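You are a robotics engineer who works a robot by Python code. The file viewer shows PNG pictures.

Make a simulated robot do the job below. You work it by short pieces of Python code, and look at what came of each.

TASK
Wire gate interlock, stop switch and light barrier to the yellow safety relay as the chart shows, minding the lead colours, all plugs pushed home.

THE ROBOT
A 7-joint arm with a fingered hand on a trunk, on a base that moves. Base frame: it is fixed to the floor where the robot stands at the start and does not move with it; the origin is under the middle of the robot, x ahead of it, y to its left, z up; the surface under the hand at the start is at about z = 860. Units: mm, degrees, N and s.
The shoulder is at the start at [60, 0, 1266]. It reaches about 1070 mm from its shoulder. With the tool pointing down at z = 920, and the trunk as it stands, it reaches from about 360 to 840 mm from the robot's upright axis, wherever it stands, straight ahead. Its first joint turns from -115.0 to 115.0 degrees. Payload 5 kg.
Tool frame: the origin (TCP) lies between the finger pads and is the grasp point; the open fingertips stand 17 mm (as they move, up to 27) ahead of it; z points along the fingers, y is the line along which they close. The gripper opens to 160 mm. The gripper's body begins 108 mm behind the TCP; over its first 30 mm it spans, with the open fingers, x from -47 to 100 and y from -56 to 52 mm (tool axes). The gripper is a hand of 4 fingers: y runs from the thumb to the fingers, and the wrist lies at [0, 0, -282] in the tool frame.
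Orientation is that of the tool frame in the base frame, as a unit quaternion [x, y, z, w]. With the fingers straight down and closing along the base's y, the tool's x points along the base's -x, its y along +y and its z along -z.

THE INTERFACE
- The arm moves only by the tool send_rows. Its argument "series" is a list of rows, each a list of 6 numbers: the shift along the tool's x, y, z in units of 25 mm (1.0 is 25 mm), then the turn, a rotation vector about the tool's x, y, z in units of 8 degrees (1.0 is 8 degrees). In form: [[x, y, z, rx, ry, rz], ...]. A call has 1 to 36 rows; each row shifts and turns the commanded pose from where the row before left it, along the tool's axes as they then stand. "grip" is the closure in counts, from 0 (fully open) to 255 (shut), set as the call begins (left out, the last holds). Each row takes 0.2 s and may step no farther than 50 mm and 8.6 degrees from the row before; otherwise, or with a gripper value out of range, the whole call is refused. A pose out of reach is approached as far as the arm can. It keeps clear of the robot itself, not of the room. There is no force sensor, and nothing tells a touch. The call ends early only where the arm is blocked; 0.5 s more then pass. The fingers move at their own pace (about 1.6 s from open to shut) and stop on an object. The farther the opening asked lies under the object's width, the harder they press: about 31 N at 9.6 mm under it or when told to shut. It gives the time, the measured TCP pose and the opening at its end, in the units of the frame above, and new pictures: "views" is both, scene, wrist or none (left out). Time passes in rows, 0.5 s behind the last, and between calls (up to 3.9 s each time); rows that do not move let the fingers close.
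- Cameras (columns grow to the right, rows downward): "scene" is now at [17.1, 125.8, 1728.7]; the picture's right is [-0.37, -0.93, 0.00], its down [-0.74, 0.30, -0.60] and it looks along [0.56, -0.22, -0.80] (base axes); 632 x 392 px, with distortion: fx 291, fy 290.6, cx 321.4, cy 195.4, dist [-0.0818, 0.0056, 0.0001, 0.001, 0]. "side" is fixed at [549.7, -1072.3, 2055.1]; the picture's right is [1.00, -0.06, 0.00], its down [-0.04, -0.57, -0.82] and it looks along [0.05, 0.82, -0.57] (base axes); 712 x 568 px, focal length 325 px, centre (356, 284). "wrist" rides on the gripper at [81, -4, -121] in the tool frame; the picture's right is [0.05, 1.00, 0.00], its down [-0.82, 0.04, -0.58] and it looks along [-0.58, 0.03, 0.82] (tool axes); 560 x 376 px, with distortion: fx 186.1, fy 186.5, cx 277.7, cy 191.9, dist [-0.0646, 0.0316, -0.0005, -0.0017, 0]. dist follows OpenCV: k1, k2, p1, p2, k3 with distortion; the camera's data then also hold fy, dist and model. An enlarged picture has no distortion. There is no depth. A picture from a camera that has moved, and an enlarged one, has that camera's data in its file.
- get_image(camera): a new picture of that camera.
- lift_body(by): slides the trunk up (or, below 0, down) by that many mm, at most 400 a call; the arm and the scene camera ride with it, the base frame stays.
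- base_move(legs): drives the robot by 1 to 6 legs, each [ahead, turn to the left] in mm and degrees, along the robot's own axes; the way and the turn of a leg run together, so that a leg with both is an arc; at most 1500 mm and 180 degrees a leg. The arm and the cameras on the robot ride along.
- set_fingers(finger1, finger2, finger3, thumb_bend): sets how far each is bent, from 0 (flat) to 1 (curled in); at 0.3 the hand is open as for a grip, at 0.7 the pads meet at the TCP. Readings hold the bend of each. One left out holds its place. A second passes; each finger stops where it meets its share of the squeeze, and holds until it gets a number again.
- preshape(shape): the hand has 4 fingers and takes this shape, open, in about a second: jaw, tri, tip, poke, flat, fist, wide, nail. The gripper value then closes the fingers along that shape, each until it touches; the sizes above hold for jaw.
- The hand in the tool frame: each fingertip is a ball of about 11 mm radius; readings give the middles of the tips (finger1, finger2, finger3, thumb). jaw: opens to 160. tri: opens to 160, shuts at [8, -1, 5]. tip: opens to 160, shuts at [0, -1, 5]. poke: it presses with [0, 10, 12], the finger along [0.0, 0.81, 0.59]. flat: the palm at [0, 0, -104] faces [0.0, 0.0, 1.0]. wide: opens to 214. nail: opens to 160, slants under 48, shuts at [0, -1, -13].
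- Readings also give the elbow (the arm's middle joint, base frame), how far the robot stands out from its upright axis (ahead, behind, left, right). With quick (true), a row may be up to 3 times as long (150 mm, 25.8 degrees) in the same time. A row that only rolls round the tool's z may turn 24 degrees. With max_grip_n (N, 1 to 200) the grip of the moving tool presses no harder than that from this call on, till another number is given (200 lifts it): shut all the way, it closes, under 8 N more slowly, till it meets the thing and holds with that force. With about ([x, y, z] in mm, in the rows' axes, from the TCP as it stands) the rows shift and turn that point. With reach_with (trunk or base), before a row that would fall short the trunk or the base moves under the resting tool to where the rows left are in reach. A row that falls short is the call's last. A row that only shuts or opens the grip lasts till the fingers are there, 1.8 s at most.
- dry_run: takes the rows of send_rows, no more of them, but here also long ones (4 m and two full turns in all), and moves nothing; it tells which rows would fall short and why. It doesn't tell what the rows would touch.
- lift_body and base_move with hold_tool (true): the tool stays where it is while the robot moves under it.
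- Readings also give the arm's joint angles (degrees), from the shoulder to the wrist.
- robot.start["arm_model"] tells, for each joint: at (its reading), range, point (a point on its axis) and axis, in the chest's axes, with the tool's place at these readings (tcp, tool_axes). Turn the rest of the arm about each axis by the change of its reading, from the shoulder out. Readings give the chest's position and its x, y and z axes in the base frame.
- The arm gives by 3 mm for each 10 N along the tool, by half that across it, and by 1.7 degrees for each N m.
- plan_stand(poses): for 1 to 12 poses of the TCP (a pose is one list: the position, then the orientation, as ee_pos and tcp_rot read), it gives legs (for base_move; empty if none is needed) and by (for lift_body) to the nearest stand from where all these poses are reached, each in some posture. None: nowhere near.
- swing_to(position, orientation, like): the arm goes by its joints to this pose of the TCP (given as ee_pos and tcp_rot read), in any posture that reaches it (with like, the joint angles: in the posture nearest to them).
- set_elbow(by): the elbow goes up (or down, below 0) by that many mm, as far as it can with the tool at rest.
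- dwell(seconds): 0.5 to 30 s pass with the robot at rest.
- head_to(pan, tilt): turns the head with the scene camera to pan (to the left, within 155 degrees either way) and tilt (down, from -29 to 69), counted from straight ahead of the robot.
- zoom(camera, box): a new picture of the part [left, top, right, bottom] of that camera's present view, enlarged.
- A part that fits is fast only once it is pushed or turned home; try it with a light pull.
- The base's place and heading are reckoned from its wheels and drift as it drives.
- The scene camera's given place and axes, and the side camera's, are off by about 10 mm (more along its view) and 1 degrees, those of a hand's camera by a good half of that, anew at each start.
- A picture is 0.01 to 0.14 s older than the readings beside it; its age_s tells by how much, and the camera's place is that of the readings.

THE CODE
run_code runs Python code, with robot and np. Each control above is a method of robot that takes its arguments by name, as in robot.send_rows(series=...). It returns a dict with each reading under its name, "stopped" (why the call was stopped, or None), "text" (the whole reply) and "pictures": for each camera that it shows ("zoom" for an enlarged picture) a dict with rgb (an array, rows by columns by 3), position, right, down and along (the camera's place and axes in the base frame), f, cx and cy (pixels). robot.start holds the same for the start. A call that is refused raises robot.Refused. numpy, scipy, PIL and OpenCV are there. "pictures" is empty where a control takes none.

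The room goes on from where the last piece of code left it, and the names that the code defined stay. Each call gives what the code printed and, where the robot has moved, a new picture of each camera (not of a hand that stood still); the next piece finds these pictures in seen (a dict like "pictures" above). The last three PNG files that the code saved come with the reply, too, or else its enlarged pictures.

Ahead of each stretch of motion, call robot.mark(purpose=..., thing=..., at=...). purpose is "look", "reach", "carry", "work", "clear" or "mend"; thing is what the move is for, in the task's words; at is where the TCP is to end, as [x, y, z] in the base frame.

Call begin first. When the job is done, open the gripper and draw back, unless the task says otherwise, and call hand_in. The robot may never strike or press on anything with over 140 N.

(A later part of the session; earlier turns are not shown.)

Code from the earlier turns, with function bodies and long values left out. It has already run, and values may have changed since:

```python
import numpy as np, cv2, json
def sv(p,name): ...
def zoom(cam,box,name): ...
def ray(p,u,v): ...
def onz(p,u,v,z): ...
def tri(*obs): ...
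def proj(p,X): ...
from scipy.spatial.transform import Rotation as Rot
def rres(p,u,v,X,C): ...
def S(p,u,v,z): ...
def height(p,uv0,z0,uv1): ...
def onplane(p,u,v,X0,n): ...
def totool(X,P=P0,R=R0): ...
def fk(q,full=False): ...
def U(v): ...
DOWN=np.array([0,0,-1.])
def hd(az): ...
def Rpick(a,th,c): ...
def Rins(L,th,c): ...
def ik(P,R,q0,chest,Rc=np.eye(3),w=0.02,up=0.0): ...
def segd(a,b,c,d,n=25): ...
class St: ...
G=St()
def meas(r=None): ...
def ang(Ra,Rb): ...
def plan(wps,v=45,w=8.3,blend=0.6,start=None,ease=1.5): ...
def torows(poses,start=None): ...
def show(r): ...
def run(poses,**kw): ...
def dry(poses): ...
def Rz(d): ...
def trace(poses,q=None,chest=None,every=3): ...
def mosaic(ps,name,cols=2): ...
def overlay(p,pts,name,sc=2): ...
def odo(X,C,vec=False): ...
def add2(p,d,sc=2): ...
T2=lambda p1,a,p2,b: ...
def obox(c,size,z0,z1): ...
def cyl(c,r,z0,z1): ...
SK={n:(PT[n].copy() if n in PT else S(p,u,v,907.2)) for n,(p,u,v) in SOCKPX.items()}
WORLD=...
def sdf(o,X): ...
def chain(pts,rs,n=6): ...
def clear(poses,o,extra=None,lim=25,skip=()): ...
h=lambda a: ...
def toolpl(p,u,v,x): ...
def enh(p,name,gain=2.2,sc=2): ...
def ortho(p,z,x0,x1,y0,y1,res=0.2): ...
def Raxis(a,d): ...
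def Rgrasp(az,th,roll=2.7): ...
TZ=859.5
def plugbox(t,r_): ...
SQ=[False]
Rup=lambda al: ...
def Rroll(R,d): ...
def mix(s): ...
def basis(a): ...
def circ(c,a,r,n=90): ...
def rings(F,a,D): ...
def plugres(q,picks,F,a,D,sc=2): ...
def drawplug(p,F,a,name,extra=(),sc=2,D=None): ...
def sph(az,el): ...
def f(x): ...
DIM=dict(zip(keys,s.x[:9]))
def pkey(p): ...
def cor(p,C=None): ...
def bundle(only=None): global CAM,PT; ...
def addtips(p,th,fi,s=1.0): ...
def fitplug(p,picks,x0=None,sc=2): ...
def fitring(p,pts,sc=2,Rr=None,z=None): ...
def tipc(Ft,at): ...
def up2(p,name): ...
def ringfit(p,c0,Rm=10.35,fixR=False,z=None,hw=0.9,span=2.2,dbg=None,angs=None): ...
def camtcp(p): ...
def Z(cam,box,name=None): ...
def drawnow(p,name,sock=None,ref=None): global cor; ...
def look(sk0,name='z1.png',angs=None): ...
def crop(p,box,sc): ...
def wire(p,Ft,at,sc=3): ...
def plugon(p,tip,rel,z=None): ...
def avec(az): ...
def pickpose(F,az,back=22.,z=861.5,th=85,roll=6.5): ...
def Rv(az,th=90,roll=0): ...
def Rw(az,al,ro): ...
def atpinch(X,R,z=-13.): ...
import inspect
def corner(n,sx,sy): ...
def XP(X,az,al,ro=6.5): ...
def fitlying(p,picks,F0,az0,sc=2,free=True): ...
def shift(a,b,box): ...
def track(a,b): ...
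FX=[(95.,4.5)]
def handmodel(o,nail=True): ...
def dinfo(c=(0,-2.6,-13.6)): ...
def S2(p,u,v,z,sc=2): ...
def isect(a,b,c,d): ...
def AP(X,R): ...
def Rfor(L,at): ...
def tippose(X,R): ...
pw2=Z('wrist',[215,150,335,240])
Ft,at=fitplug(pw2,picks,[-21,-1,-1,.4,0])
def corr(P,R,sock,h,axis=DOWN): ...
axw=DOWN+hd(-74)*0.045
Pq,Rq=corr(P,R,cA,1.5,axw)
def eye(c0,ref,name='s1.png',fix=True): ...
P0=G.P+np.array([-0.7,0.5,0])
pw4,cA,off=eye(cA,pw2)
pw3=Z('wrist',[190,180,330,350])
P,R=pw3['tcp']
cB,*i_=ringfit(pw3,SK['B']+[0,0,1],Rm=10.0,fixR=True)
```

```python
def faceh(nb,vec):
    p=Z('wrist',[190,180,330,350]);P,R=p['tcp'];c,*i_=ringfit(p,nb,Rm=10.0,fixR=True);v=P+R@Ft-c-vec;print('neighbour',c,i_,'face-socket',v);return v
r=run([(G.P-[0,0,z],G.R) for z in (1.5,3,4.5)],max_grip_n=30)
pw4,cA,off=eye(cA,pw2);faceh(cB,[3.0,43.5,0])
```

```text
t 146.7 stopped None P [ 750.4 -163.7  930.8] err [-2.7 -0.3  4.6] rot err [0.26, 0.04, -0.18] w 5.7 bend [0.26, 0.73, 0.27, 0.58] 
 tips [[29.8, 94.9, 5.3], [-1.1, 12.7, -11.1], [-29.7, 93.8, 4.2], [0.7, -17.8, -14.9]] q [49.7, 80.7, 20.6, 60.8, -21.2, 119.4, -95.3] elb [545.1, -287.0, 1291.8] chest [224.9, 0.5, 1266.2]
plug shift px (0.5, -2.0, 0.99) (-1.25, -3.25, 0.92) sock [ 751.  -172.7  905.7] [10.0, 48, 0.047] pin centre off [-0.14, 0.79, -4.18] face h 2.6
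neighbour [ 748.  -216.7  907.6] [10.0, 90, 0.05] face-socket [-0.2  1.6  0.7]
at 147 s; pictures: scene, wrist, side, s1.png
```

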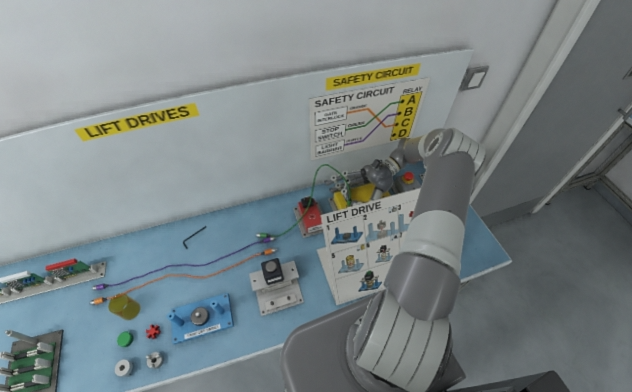

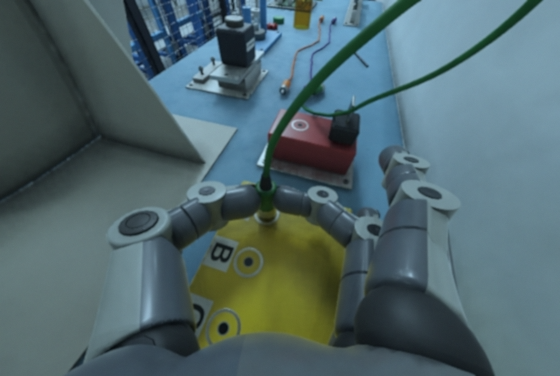

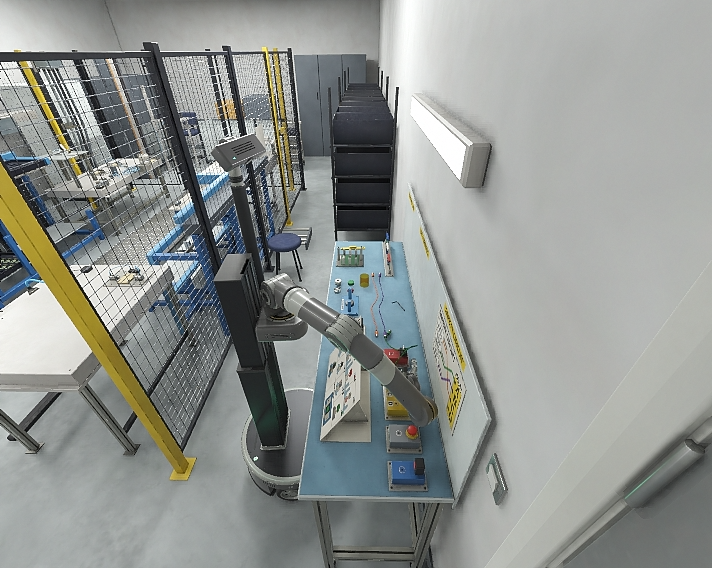

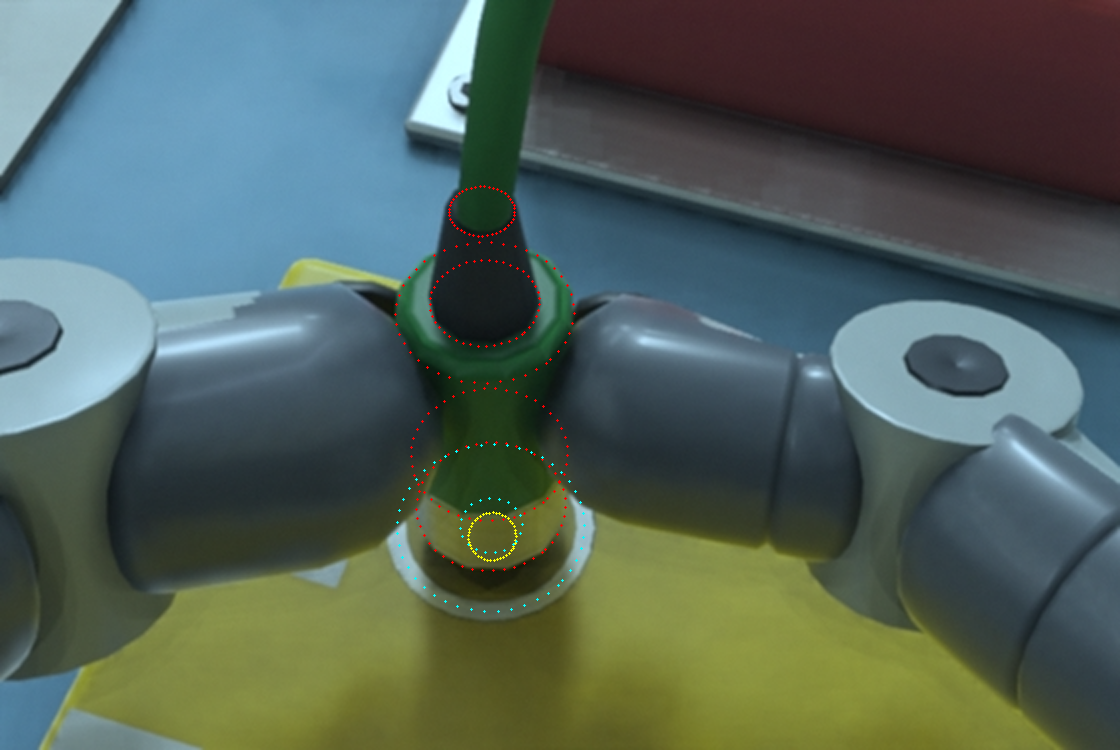

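```python
r=run([(G.P-[0,0,z],G.R) for z in (2,4)])
pw4,cA,off=eye(cA,pw2);faceh(cB,[3.0,43.5,0]);up2(pw4,'s2.png')
pd=Z('side',[380,370,460,434],'s3.png')
```

```text
t 147.5 stopped None P [ 750.7 -164.1  925.1] err [-2.4 -0.7  2.9] rot err [0.26, 0.04, -0.18] w 5.5 bend [0.26, 0.73, 0.27, 0.58] 
 tips [[29.8, 94.9, 5.3], [-1.1, 12.7, -11.1], [-29.7, 93.8, 4.2], [0.7, -17.8, -14.9]] q [49.6, 81.2, 20.5, 60.3, -21.3, 119.4, -95.5] elb [551.1, -286.1, 1286.9] chest [225.1, 0.6, 1266.1]
plug shift px (0.5, -1.75, 0.99) (-1.25, -4.25, 0.86) sock [ 750.9 -172.2  904.5] [10.0, 18, 0.05] pin centre off [0.06, -0.03, -6.85] face h -0.1
neighbour [ 748.  -216.7  907.7] [10.0, 90, 0.049] face-socket [-0.1  1.3 -3.2]
at 148 s; pictures: scene, wrist, side, s1.png, s2.png, s3.png
```

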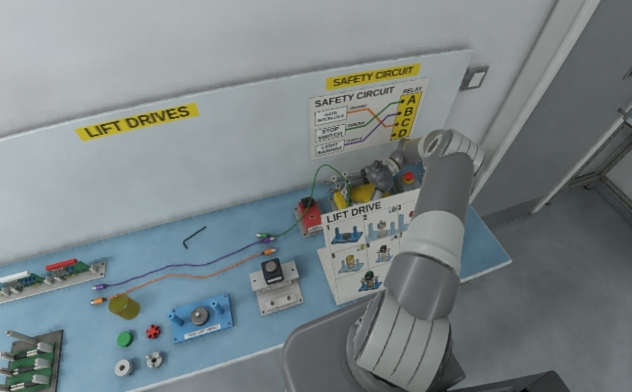

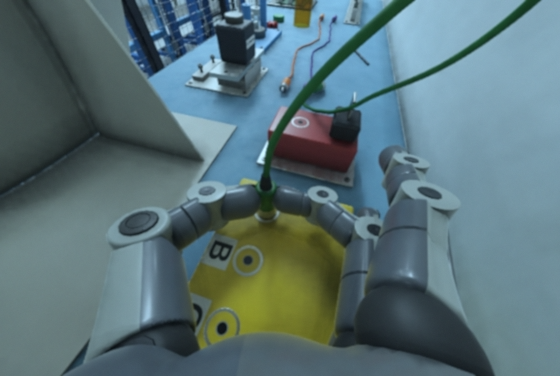

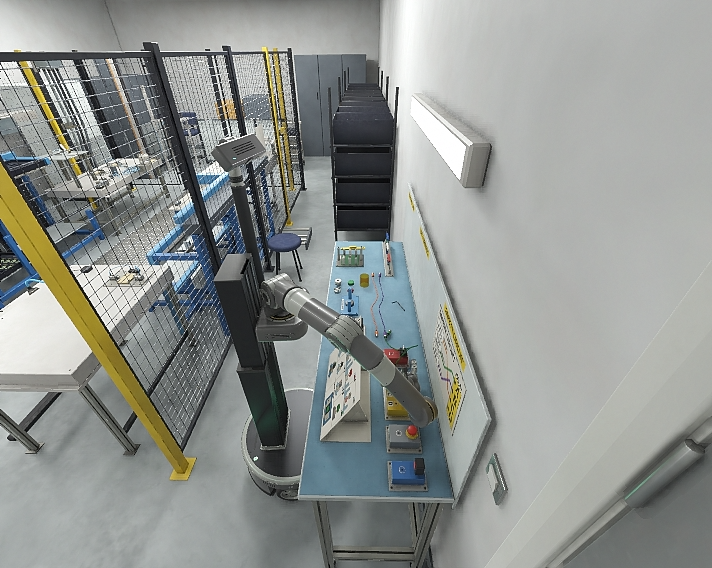

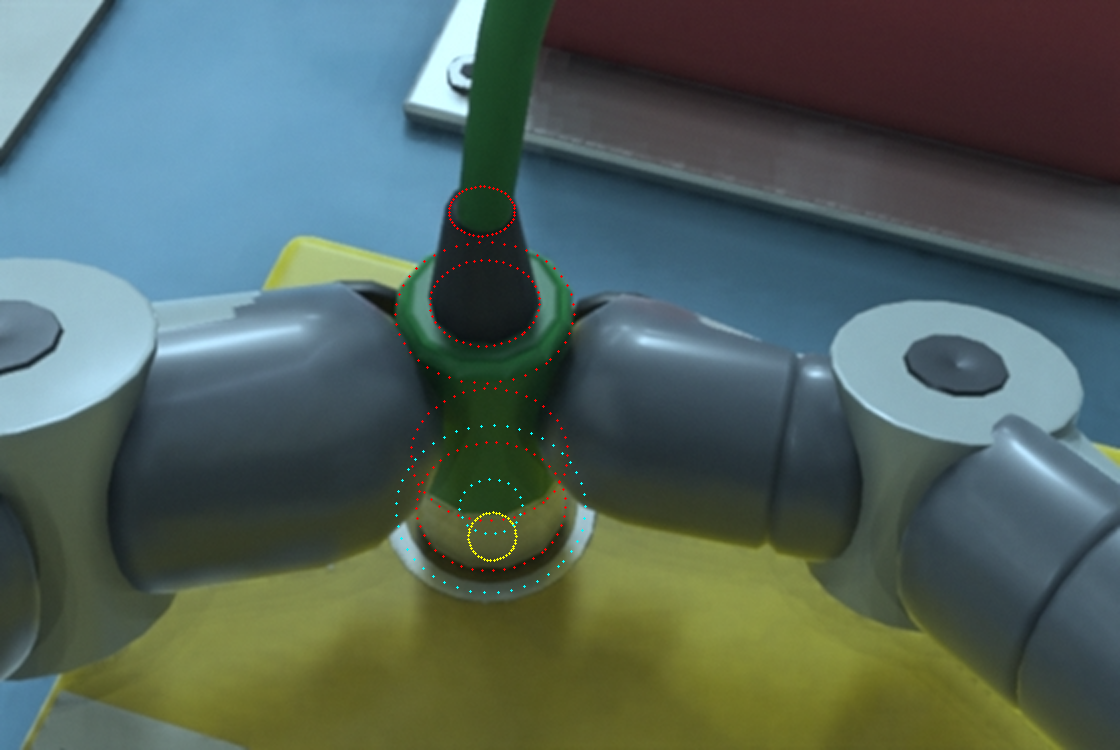

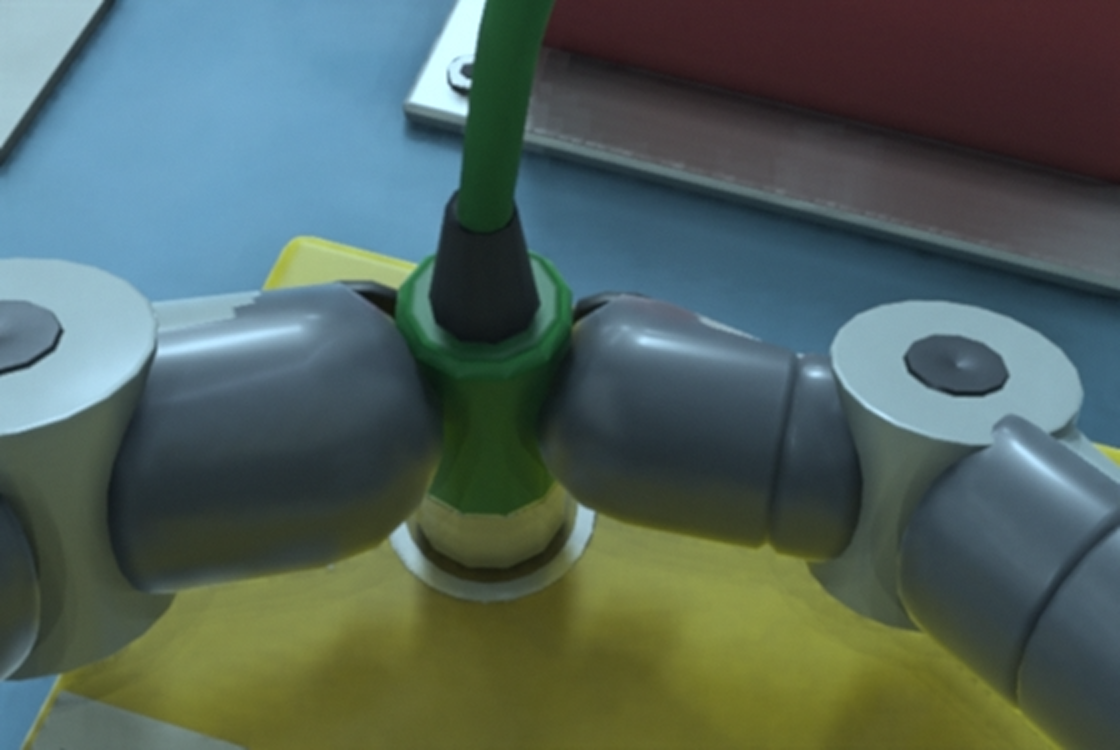

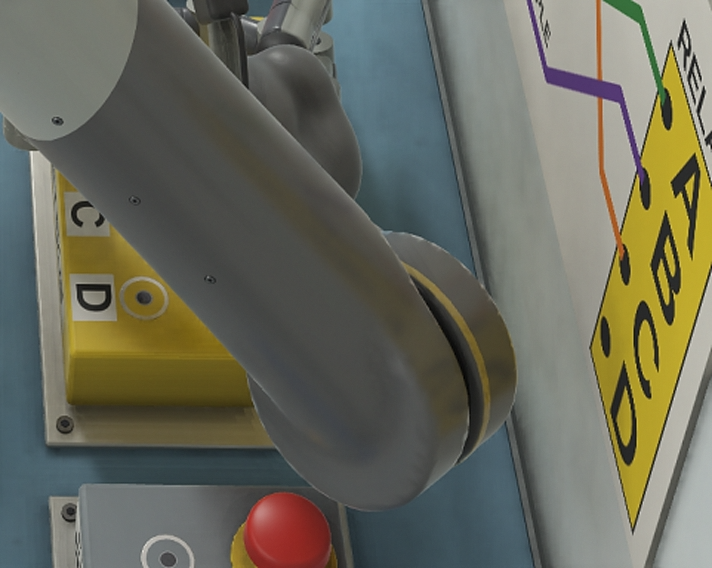

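```python
v0=faceh(cB,[3.0,43.5,0])
r=run([(G.P-[0,0,z],G.R) for z in (1.5,3)])
pw5,cA_,off=eye(cA,pw2);faceh(cB,[3.0,43.5,0]);pz=Z('wrist',[245,195,290,230]);up2(pz,'s2.png')
```

```text
neighbour [ 748.  -216.7  907.7] [10.0, 90, 0.05] face-socket [-0.1  1.3 -3.2]
t 148.2 stopped None P [ 751.  -164.4  924.6] err [-2.1 -1.   5.4] rot err [0.3, 0.09, -0.23] w 5.5 bend [0.26, 0.73, 0.27, 0.58] 
 tips [[29.8, 94.9, 5.3], [-1.1, 12.7, -11.1], [-29.7, 93.8, 4.2], [0.7, -17.8, -14.9]] q [49.5, 81.5, 20.5, 59.9, -21.5, 119.7, -95.5] elb [546.3, -287.6, 1283.2] chest [224.4, 0.8, 1266.3]
plug shift px (1.0, 0.0, 0.98) (-1.75, -5.5, 0.81) sock [ 749.6 -172.9  903.7] [10.0, 32, 0.048] pin centre off [0.39, -0.61, -6.85] face h -0.1
neighbour [ 746.9 -217.7  907.2] [10.0, 89, 0.049] face-socket [ 0.1  1.  -3.5]
at 148 s; pictures: scene, wrist, side, s1.png, s2.png
```

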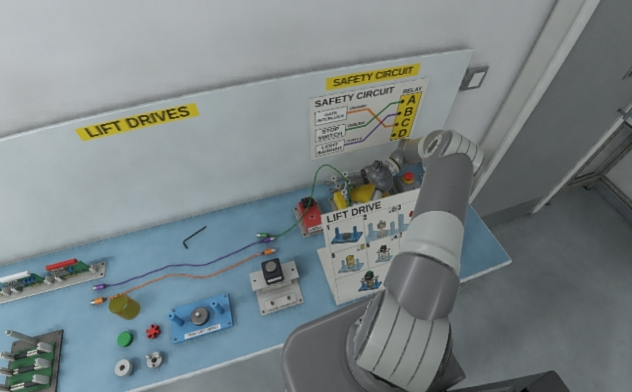

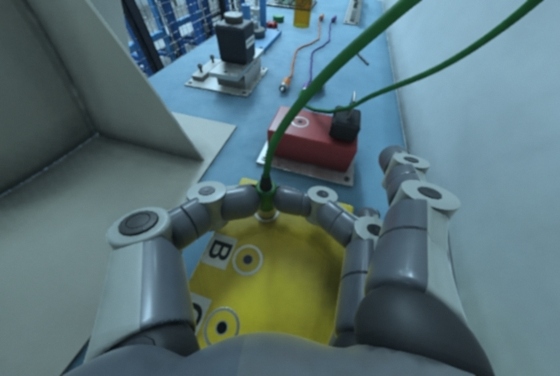

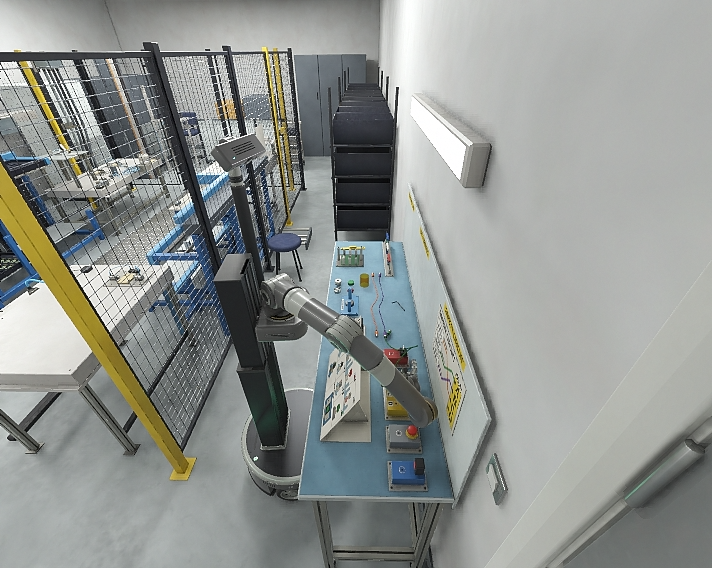

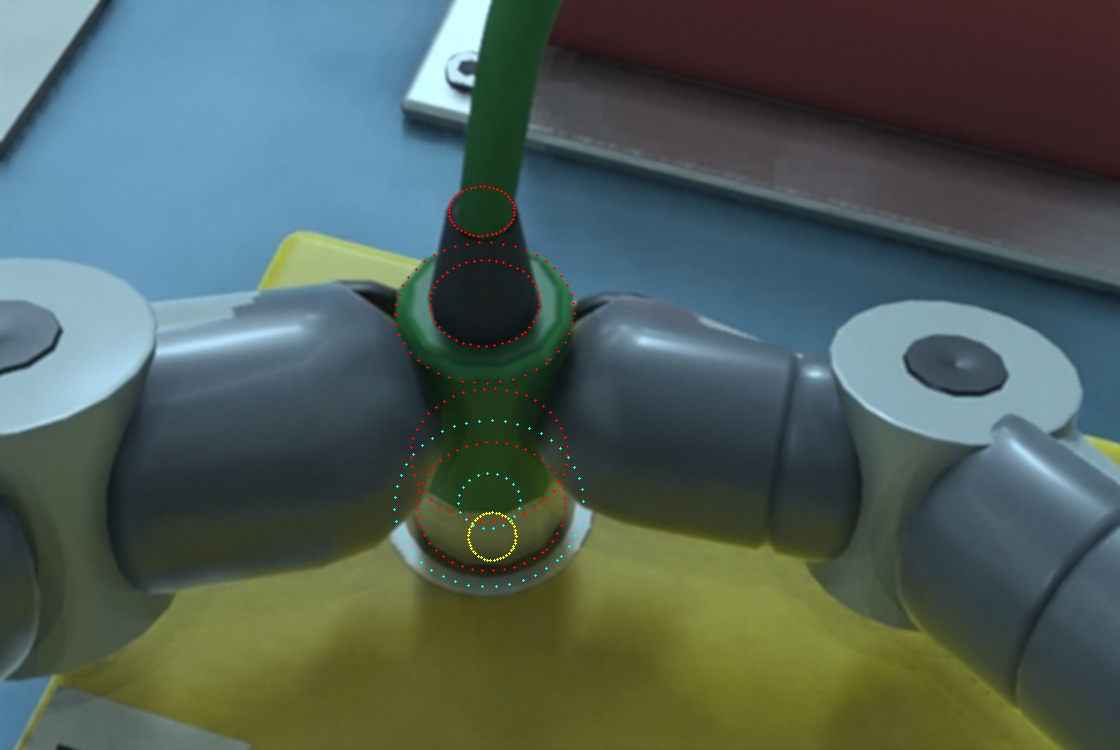

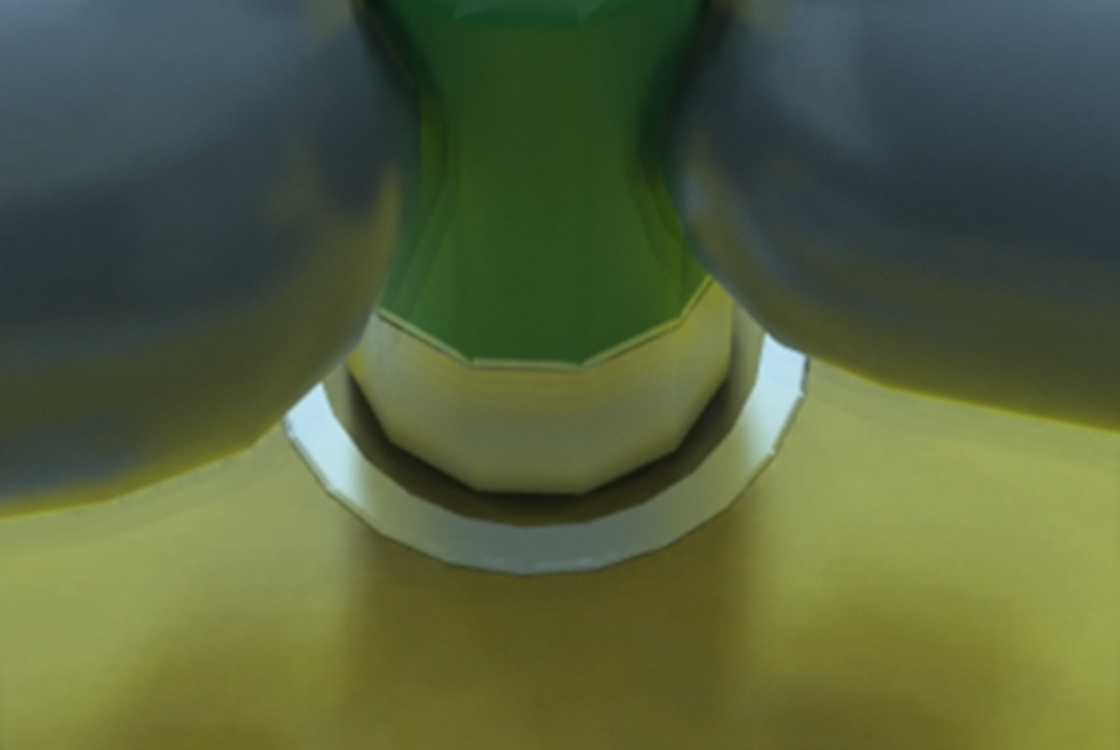

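```python
Ph=G.P.copy()
r=run([(Ph+[0,0,z],G.R) for z in (3,6)])
faceh(cB,[3.0,43.5,0]);pz2=Z('wrist',[245,195,290,230]);up2(pz2,'s2.png')
```

```text
t 148.8 stopped None P [ 751.  -164.5  924.7] err [-2.1 -1.1 -0.5] rot err [0.22, 0.15, -0.18] w 5.4 bend [0.26, 0.73, 0.27, 0.58] 
 tips [[29.8, 94.9, 5.3], [-1.1, 12.7, -11.1], [-29.7, 93.8, 4.2], [0.7, -17.8, -14.9]] q [49.6, 81.1, 20.5, 60.3, -21.4, 119.4, -95.4] elb [546.4, -286.2, 1285.8] chest [226.2, 0.1, 1264.4]
neighbour [ 747.5 -217.3  906.2] [10.0, 90, 0.047] face-socket [-0.   0.8 -3.6]
at 149 s; pictures: scene, wrist, side, s2.png
```

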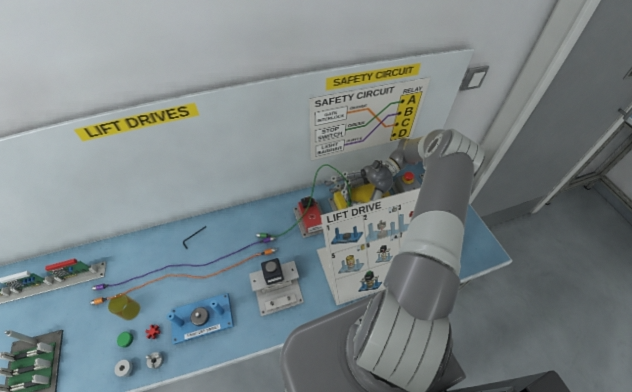

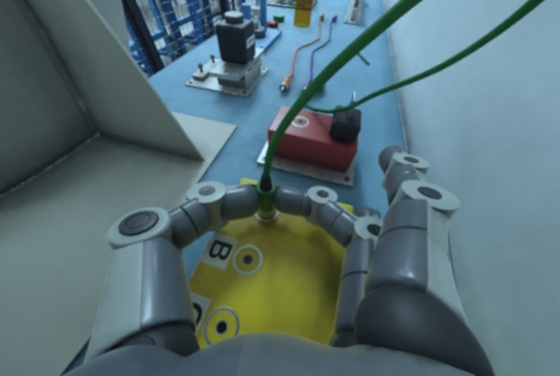

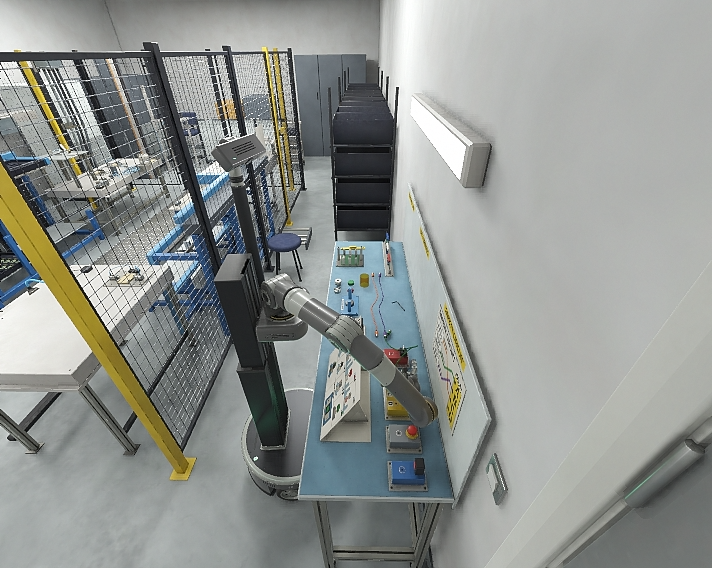

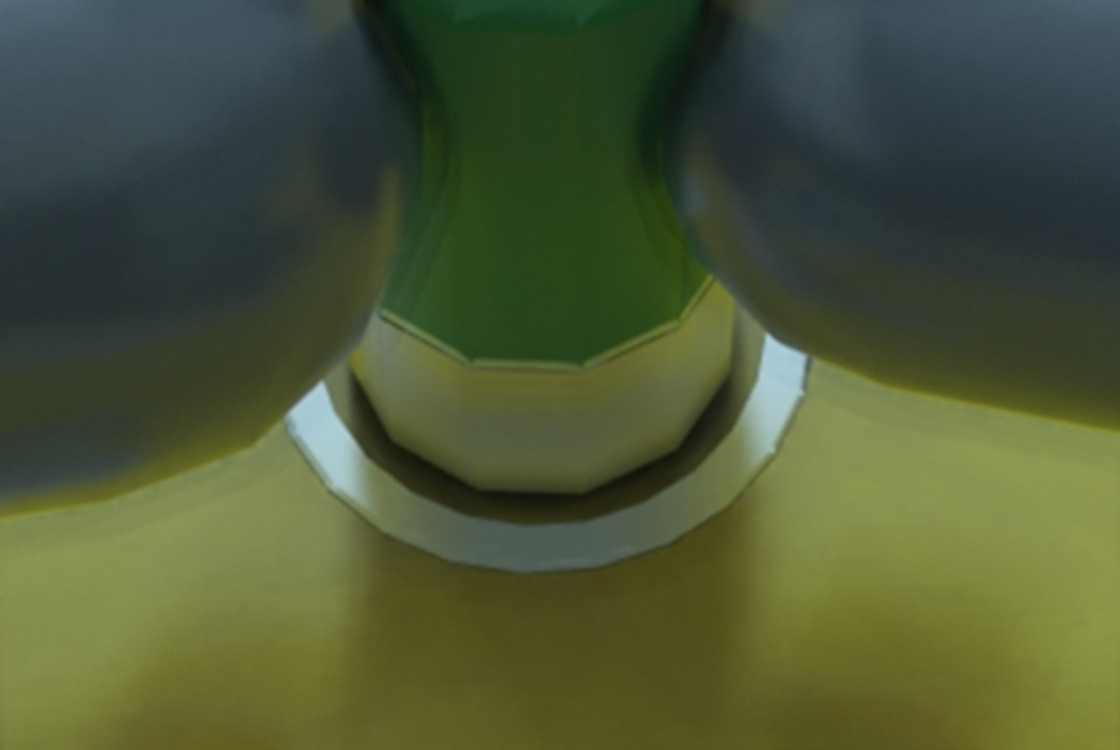

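```python
ps=Z('scene',[245,215,305,262],'s1.png')
pd=Z('side',[366,312,420,356],'s2.png')
pw3=Z('wrist',[255,60,375,150]);up2(pw3,'s3.png')
```

```text
at 149 s; pictures: s1.png, s2.png, s3.png
```

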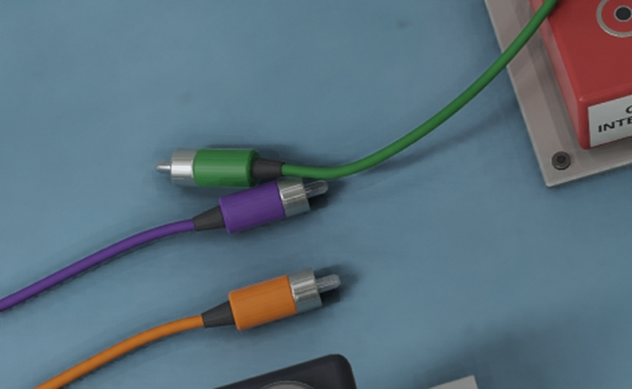

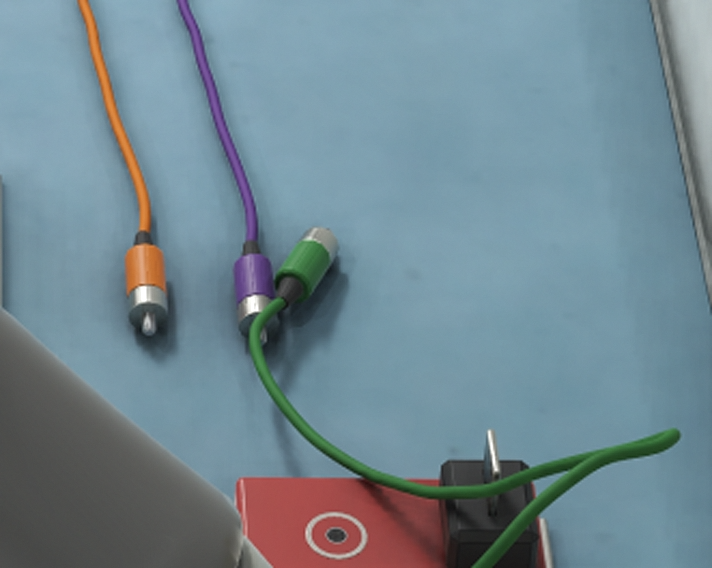

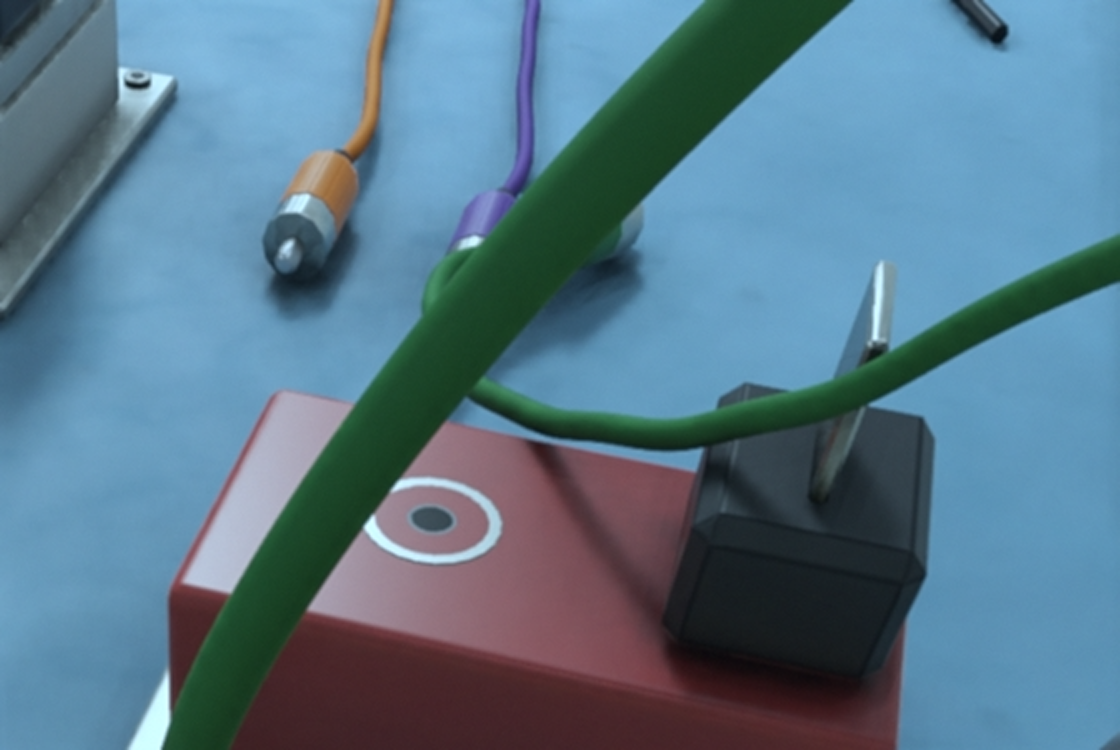

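```python
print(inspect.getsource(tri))
for nm,a,b in [('g2 relief end',(283,170),(283,301)),('g2 back',(251,167),(292,285)),('p1 tip',(327,187),(263,343)),('p1 relief',(194,224),(251,240)),('o1 tip',(341,281),(149,331)),('o1 rel',(202,321),(143,231))]:
    print(nm,tri([(ps,*a),(pd,*b)]) if True else 0)
print(S(ps,157,168,TZ+3),S(ps,157,168,TZ+8),S(ps,172,168,TZ+8),S(pd,322,240,TZ+8))
```

```text
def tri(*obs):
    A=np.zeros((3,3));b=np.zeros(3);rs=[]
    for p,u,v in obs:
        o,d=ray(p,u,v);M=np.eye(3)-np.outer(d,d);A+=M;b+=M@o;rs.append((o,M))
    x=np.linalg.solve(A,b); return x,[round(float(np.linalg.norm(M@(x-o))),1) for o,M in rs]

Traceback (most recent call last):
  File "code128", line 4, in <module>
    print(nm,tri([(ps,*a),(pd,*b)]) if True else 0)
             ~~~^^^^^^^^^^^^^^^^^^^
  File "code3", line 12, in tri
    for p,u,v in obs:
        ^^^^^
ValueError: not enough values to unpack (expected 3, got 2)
at 149 s; pictures: none, as the robot has not moved
```

```python
for nm,a,b in [('g2 relief end',(283,170),(283,301)),('g2 back',(251,167),(292,285)),('p1 tip',(327,187),(263,343)),('p1 relief',(194,224),(251,240)),('o1 tip',(341,281),(149,331)),('o1 rel',(202,321),(143,231))]:
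    print(nm,tri((ps,*a),(pd,*b)))
print(S(ps,157,168,TZ+3),S(ps,157,168,TZ+8),S(ps,172,168,TZ+8),S(pd,322,240,TZ+8))
for k in('motor','flange','mplate','bplate'):print(k,WORLD[k])
```

```text
g2 relief end (array([765.5, 114.7, 880.5]), [24.1, 24.1])
g2 back (array([771.8, 126.3, 878.3]), [23.1, 23.1])
p1 tip (array([755.7,  99.9, 873. ]), [24.2, 24.2])
p1 relief (array([758.3, 155.1, 875.5]), [24.5, 24.5])
o1 tip (array([710.9, 106.7, 876.4]), [24.1, 24.1])
o1 rel (array([715. , 162.8, 876.5]), [24.5, 24.5])
[788.9 157.6 862.5] [785.8 157.5 867.5] [783.4 151.8 867.5] [784.3 150.8 867.5]
motor ('box', array([612. , 140. , 914.5]), array([27. , 27. , 53.5]), array([[ 1. ,  0.1,  0. ],
       [-0.1,  1. , -0. ],
       [-0. ,  0. ,  1. ]]))
flange ('box', array([612. , 140. , 886.5]), array([28. , 68. , 25.5]), array([[ 1. ,  0.1,  0. ],
       [-0.1,  1. , -0. ],
       [-0. ,  0. ,  1. ]]))
mplate ('box', array([584., 144., 864.]), array([67., 63.,  3.]), array([[ 1. ,  0.1,  0. ],
       [-0.1,  1. , -0. ],
       [-0. ,  0. ,  1. ]]))
bplate ('box', array([580. , 375. , 868.5]), array([48. , 83. ,  7.5]), array([[ 1. ,  0.1,  0. ],
       [-0.1,  1. , -0. ],
       [-0. ,  0. ,  1. ]]))
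at 149 s; pictures: none, as the robot has not moved
```

```python
def T2(p,a,q,b): return tri((cor(p),*a),(cor(q),*b))
for nm,a,b in [('g2 relief end',(283,170),(283,301)),('g2 back',(251,167),(292,285)),('g2 junc',(194,167),(315,250)),('p1 tip',(327,187),(263,343)),('p1 relief',(194,224),(251,240)),('o1 tip',(341,281),(149,331)),('o1 rel',(202,321),(143,231))]:
    print(nm,T2(ps,a,pd,b))
```

```text
g2 relief end (array([762.1, 110.3, 874. ]), [0.8, 0.8])
g2 back (array([768.2, 121.6, 872.3]), [0.3, 0.3])
g2 junc (array([780. , 143.4, 869. ]), [0.4, 0.4])
p1 tip (array([752.5,  95.6, 866. ]), [0.9, 0.9])
p1 relief (array([754.7, 150.5, 869.1]), [0.8, 0.8])
o1 tip (array([708.2, 103.1, 868.2]), [0.9, 0.9])
o1 rel (array([711.9, 158.9, 869. ]), [0.7, 0.7])
at 149 s; pictures: none, as the robot has not moved
```

```python
psc=Z('scene',[270,150,370,240],'s1.png');pdc=Z('side',[375,325,435,385],'s2.png')
def mask(p,col):
    h=cv2.cvtColor(p['rgb'],cv2.COLOR_RGB2HSV).astype(int);lo,hi,sm={'green':(50,82,110),'purple':(122,145,90),'orange':(5,18,140)}[col]
    return (h[...,0]>=lo)&(h[...,0]<=hi)&(h[...,1]>sm)&(h[...,2]>25)
pwc=Z('wrist',[0,0,560,376])
def carve(pics,col,lo,hi,step=3,tol=2.5):
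    g=np.stack(np.meshgrid(*[np.arange(a,b,step) for a,b in zip(lo,hi)],indexing='ij'),-1).reshape(-1,3).astype(float);ok=np.ones(len(g),bool)
    for p in pics:
        q=cor(p);D=cv2.distanceTransform((~mask(p,col)).astype(np.uint8),cv2.DIST_L2,3);uv=proj(q,g[ok]);dep=(g[ok]-q['position'])@q['along']
        ins=(uv[:,0]>=0)&(uv[:,1]>=0)&(uv[:,0]<D.shape[1]-1)&(uv[:,1]<D.shape[0]-1);d=np.full(len(uv),99.);d[ins]=D[uv[ins,1].round().astype(int),uv[ins,0].round().astype(int)]*dep[ins]/q['f']
        ok[np.where(ok)[0][d>tol]]=False
    return g[ok]
X=carve([psc,pdc],'green',(700,-200,860),(935,120,1150),tol=1.5)
def thin(X,r=22):
    out=[]
    while len(X): m=np.linalg.norm(X-X[0],axis=1)<r;out.append(X[m].mean(0));X=X[~m]
    return np.array(out)
print(thin(X[np.argsort(X[:,1])]).round(0))
```

```text
[[ 759. -172.  984.]
 [ 770. -168. 1006.]
 [ 784. -162. 1022.]
 [ 798. -150. 1040.]
 [ 765. -151. 1049.]
 [ 739. -146. 1060.]
 [ 817. -140. 1043.]
 [ 722. -138. 1076.]
 [ 713. -130. 1095.]
 [ 841. -131. 1040.]
 [ 725. -121. 1115.]
 [ 854. -118. 1031.]
 [ 734. -116. 1120.]
 [ 857. -101. 1012.]
 [ 850.  -88.  993.]
 [ 837.  -77.  976.]
 [ 828.  -69.  960.]
 [ 819.  -61.  942.]
 [ 817.  -54.  914.]
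 [ 802.  -49.  934.]
 [ 815.  -45.  892.]
 [ 792.  -37.  923.]
 [ 746.  -34. 1037.]
 [ 812.  -35.  872.]
 [ 742.  -26. 1018.]
 [ 811.  -29.  860.]
 [ 779.  -21.  914.]
 [ 737.  -15.  997.]
 [ 772.   -5.  904.]
 [ 735.   -3.  976.]
 [ 761.    1.  913.]
 [ 736.    7.  957.]
 [ 747.   15.  924.]
 [ 763.   14.  896.]
 [ 737.   20.  940.]
 [ 767.   24.  880.]
 [ 749.   30.  906.]
 [ 739.   35.  923.]
 [ 757.   40.  885.]
 [ 766.   45.  866.]
 [ 744.   49.  902.]
 [ 753.   59.  880.]
 [ 760.   65.  863.]
 [ 744.   70.  892.]
 [ 750.   81.  876.]
 [ 754.   87.  866.]
 [ 755.  101.  878.]
 [ 766.  114.  875.]]
at 149 s; pictures: s1.png, s2.png
```

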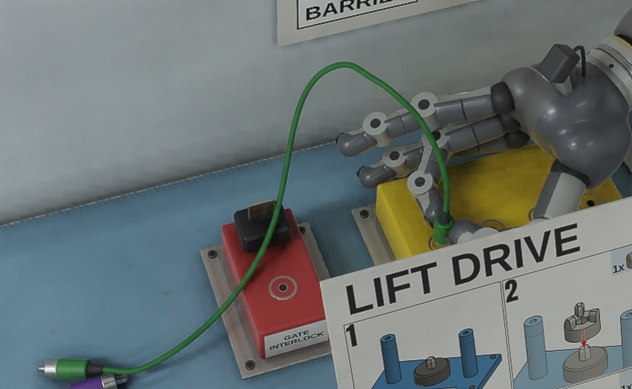

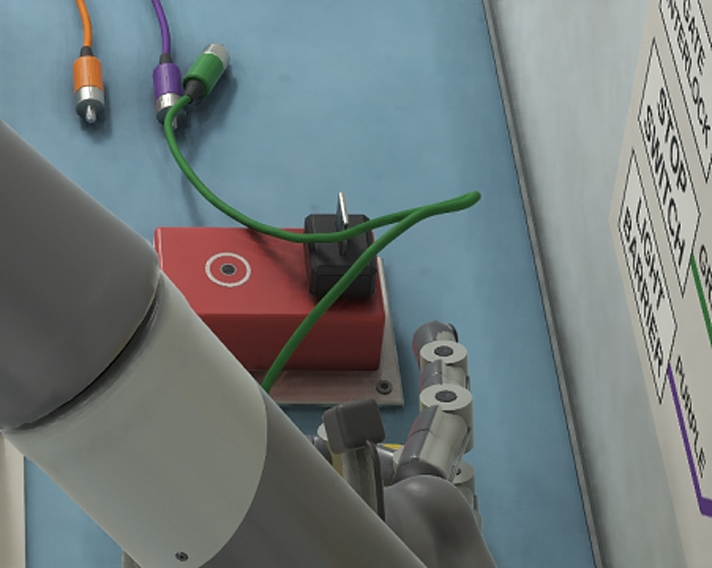

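```python
_sdf=sdf
def sdf(o,X):
    if o[0]=='pts': return np.linalg.norm(X[:,None]-o[1][None],axis=2).min(1)-o[2]
    return _sdf(o,X)
def poly(P,r=2.3,st=4):
    P=np.array(P,float);out=[]
    for a,b in zip(P[:-1],P[1:]):
        n=int(np.linalg.norm(b-a)/st)+1;out+=[a+(b-a)*k/n for k in range(n)]
    return ('pts',np.array(out+[P[-1]]),r)
def plugobj(F,a): return poly([F-a*3,F-a*30],8.2,2)
WORLD['plugA']=plugobj(np.array([751,-173,906.]),DOWN)
WORLD['gcab']=poly([(751,-173,940),(752,-173,960),(759,-172,984),(770,-168,1006),(784,-162,1022),(798,-150,1040),(817,-140,1043),(841,-131,1040),(854,-118,1031),(857,-101,1012),(850,-88,993),(837,-77,976),(828,-69,960),(819,-61,942),(802,-49,934),(792,-37,923),(779,-21,914),(772,-5,904),(763,14,896),(757,40,885),(753,59,880),(750,81,876),(755,101,878)])
WORLD['p1']=plugobj(np.array([752.9,105,867.5]),avec(-92.3));WORLD['o1']=plugobj(np.array([708.8,112.5,867.5]),avec(-93.8))
WORLD['p1rel']=poly([(754.3,139,867.5),(754.7,150,868)],4.3);WORLD['o1rel']=poly([(711,146,867.5),(711.9,159,868)],4.3)
SQ[0]=False
Rp=Rw(48,0,7);f2c=np.array([779.3,141.5,0])+avec(151.6)*19;Pp=f2c-Rp@np.array([0,21.8,-12.3]);Pp[2]=866.5;print(Pp)
clear([(Pp,Rp),(Pp+avec(-15)*28,Rp)],22.6,lim=15)
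zt=G.R[:,2]
W9=[(G.P-zt*25+[0,0,3],G.R),(G.P-zt*55+[0,0,35],G.R),XP([742,-215,1085],293,-45,0),XP([748,-130,1135],325,-18,3),XP([765,30,1095],372,-4,6),(Pp+[0,-8,90.],Rw(42,0,7)),(Pp+[0,0,24.],Rp)]
p8=plan(W9,v=42,w=8.3,blend=0.8,ease=2);print(len(p8));clear(p8,22.6,lim=25);q=trace(p8,every=3);dry(p8)
SQ[0]=True;FX[0]=(94,4.8);G_=np.array([732.8,-428,906.])
for a in(-125,-132,-140,-148,-156):
    R=Rfor(hd(a),at);print(a,end=' ');clear([tippose(G_-[0,0,10],R)],14,lim=20)
```

```text
[777.6 137.1 866.5]
[(('f2', 'p1rel'), (0.4, 0)), (('f2', 'p1'), (3.4, 0)), (('thumb', 'table'), (5.2, 1)), (('f2', 'table'), (8.7, 1)), (('f1', 'flange'), (12.4, 0))]
23
[(('thumb', 'plugA'), (0.9, 0)), (('thumb', 'gcab'), (7.6, 0)), (('f2', 'plugA'), (8.4, 0)), (('block', 'relay'), (9.5, 0)), (('f1', 'flange'), (13.5, 22)), (('f2', 'gcab'), (14.9, 0)), (('f3', 'relay'), (15.4, 0)), (('f2', 'relay'), (19.2, 0)), (('thumb', 'relay'), (19.5, 0)), (('f2', 'p1'), (19.7, 22)), (('palm', 'relay'), (21.5, 0)), (('f2', 'p1rel'), (22.2, 22)), (('f3', 'wall'), (23.4, 2))]
0 [ 755. -172.  931.] [ 50.  81.  20.  59. -23. 121. -96.] e0.0 elb [ 548. -286. 1288.] card 100
3 [ 753. -210. 1025.] [ 51.  66.  22.  66. -28. 121. -96.] e0.0 elb [ 531. -277. 1386.] card 179
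6 [ 741. -185. 1088.] [ 49.  47.  26.  83. -29. 103. -91.] e0.0 elb [ 500. -221. 1503.] card 140
9 [ 745. -137. 1115.] [ 46.  35.  31.  95. -31.  88. -90.] e0.0 elb [ 474. -162. 1564.] card 135
12 [ 753.  -64. 1107.] [ 41.  30.  37. 104. -32.  75. -95.] e0.0 elb [ 468. -125. 1585.] card 139
15 [ 762.   16. 1084.] [  35.   30.   41.  109.  -34.   64. -101.] e0.0 elb [ 480. -103. 1585.] card 149
18 [ 772.   93. 1003.] [  26.   41.   42.  109.  -43.   54. -104.] e0.0 elb [ 545.  -96. 1539.] card 187
21 [778. 136. 901.] [  18.   54.   39.  105.  -53.   47. -106.] e0.0 elb [ 609.  -81. 1465.] card 206
22 [778. 137. 890.] [  18.   55.   38.  105.  -54.   46. -106.] e0.0 elb [ 614.  -79. 1458.] card 202
23 every row is in reach
fingertips at the last pose, as now bent (base frame): [[686.0, 177.0, 897.0], [768.0, 143.0, 903.0], [727.0, 220.0, 898.0], [791.0, 122.0, 903.0]]
-125 [(('f3', 'bluebox'), (-2.1, 0)), (('f3', 'sensor'), (7.1, 0)), (('f3', 'greybox'), (7.5, 0)), (('f2', 'estop'), (8.9, 0)), (('palm', 'bluebox'), (11.5, 0)), (('f2', 'greybox'), (14.0, 0)), (('thumb', 'greybox'), (14.3, 0)), (('f2', 'sensor'), (18.8, 0)), (('block', 'bluebox'), (19.7, 0))]
-132 [(('f3', 'bluebox'), (-3.3, 0)), (('f3', 'sensor'), (9.0, 0)), (('f2', 'estop'), (12.0, 0)), (('f2', 'greybox'), (14.0, 0)), (('thumb', 'greybox'), (14.3, 0)), (('palm', 'bluebox'), (15.1, 0)), (('f3', 'greybox'), (16.0, 0))]
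-140 [(('f3', 'bluebox'), (-4.7, 0)), (('f3', 'sensor'), (9.2, 0)), (('f2', 'greybox'), (14.0, 0)), (('thumb', 'greybox'), (14.3, 0)), (('f2', 'estop'), (14.7, 0)), (('f1', 'sensor'), (18.4, 0))]
-148 [(('f3', 'bluebox'), (-6.1, 0)), (('f3', 'sensor'), (9.0, 0)), (('f2', 'greybox'), (14.0, 0)), (('thumb', 'greybox'), (14.3, 0)), (('f1', 'sensor'), (15.0, 0)), (('f2', 'estop'), (17.5, 0))]
-156 [(('f3', 'bluebox'), (-7.8, 0)), (('f3', 'sensor'), (10.6, 0)), (('f1', 'sensor'), (11.3, 0)), (('f2', 'greybox'), (14.0, 0)), (('thumb', 'greybox'), (14.3, 0)), (('f2', 'estop'), (18.7, 0))]
at 149 s; pictures: scene, wrist, side
```

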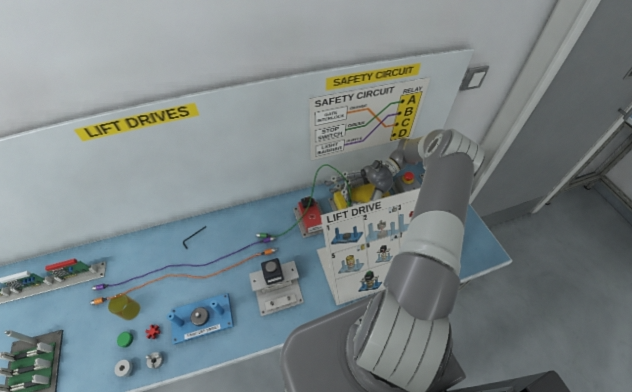

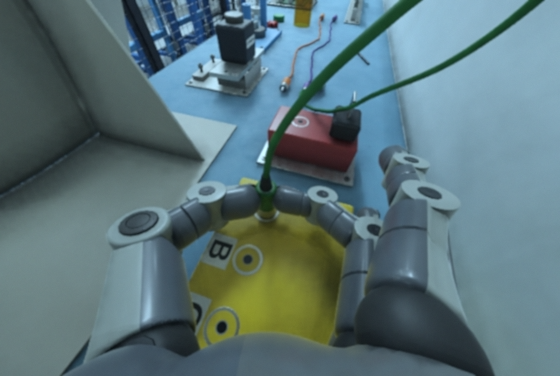

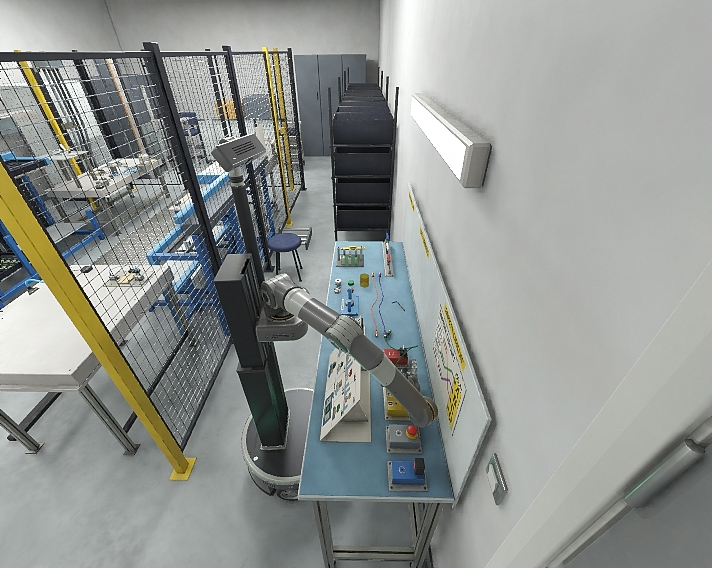

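```python
SQ[0]=False
robot.mark(purpose='clear',thing='green plug in socket A',at=[float(a) for a in W9[1][0]])
P0=G.P+[-1.2,0,-1.2];r=run([(P0,G.R)],grip=211,max_grip_n=200)
print(r['gripper_width'])
if r['gripper_width']>19:
    robot.mark(purpose='reach',thing='other green plug',at=[float(a) for a in Pp])
    p8=plan(W9,v=42,w=8.3,blend=0.8,ease=2.5);r=run(p8)
    pw2=Z('wrist',[195,110,355,230]);up2(pw2,'s1.png')
    pd=Z('side',[366,312,446,392],'s2.png')
```

```text
t 149.5 stopped None P [ 750.3 -164.8  924.9] err [-1.6 -1.4  0.9] rot err [0.29, 0.13, -0.01] w 10.0 bend [0.26, 0.72, 0.27, 0.56] 
 tips [[29.8, 94.9, 5.3], [-0.1, 16.5, -11.4], [-29.7, 93.8, 4.2], [-0.4, -20.0, -14.8]] q [49.7, 81.1, 20.5, 60.5, -21.5, 119.3, -95.6] elb [547.6, -288.1, 1287.8] chest [226.4, 0.1, 1264.7]
10.0
at 149 s; pictures: scene, wrist, side
```

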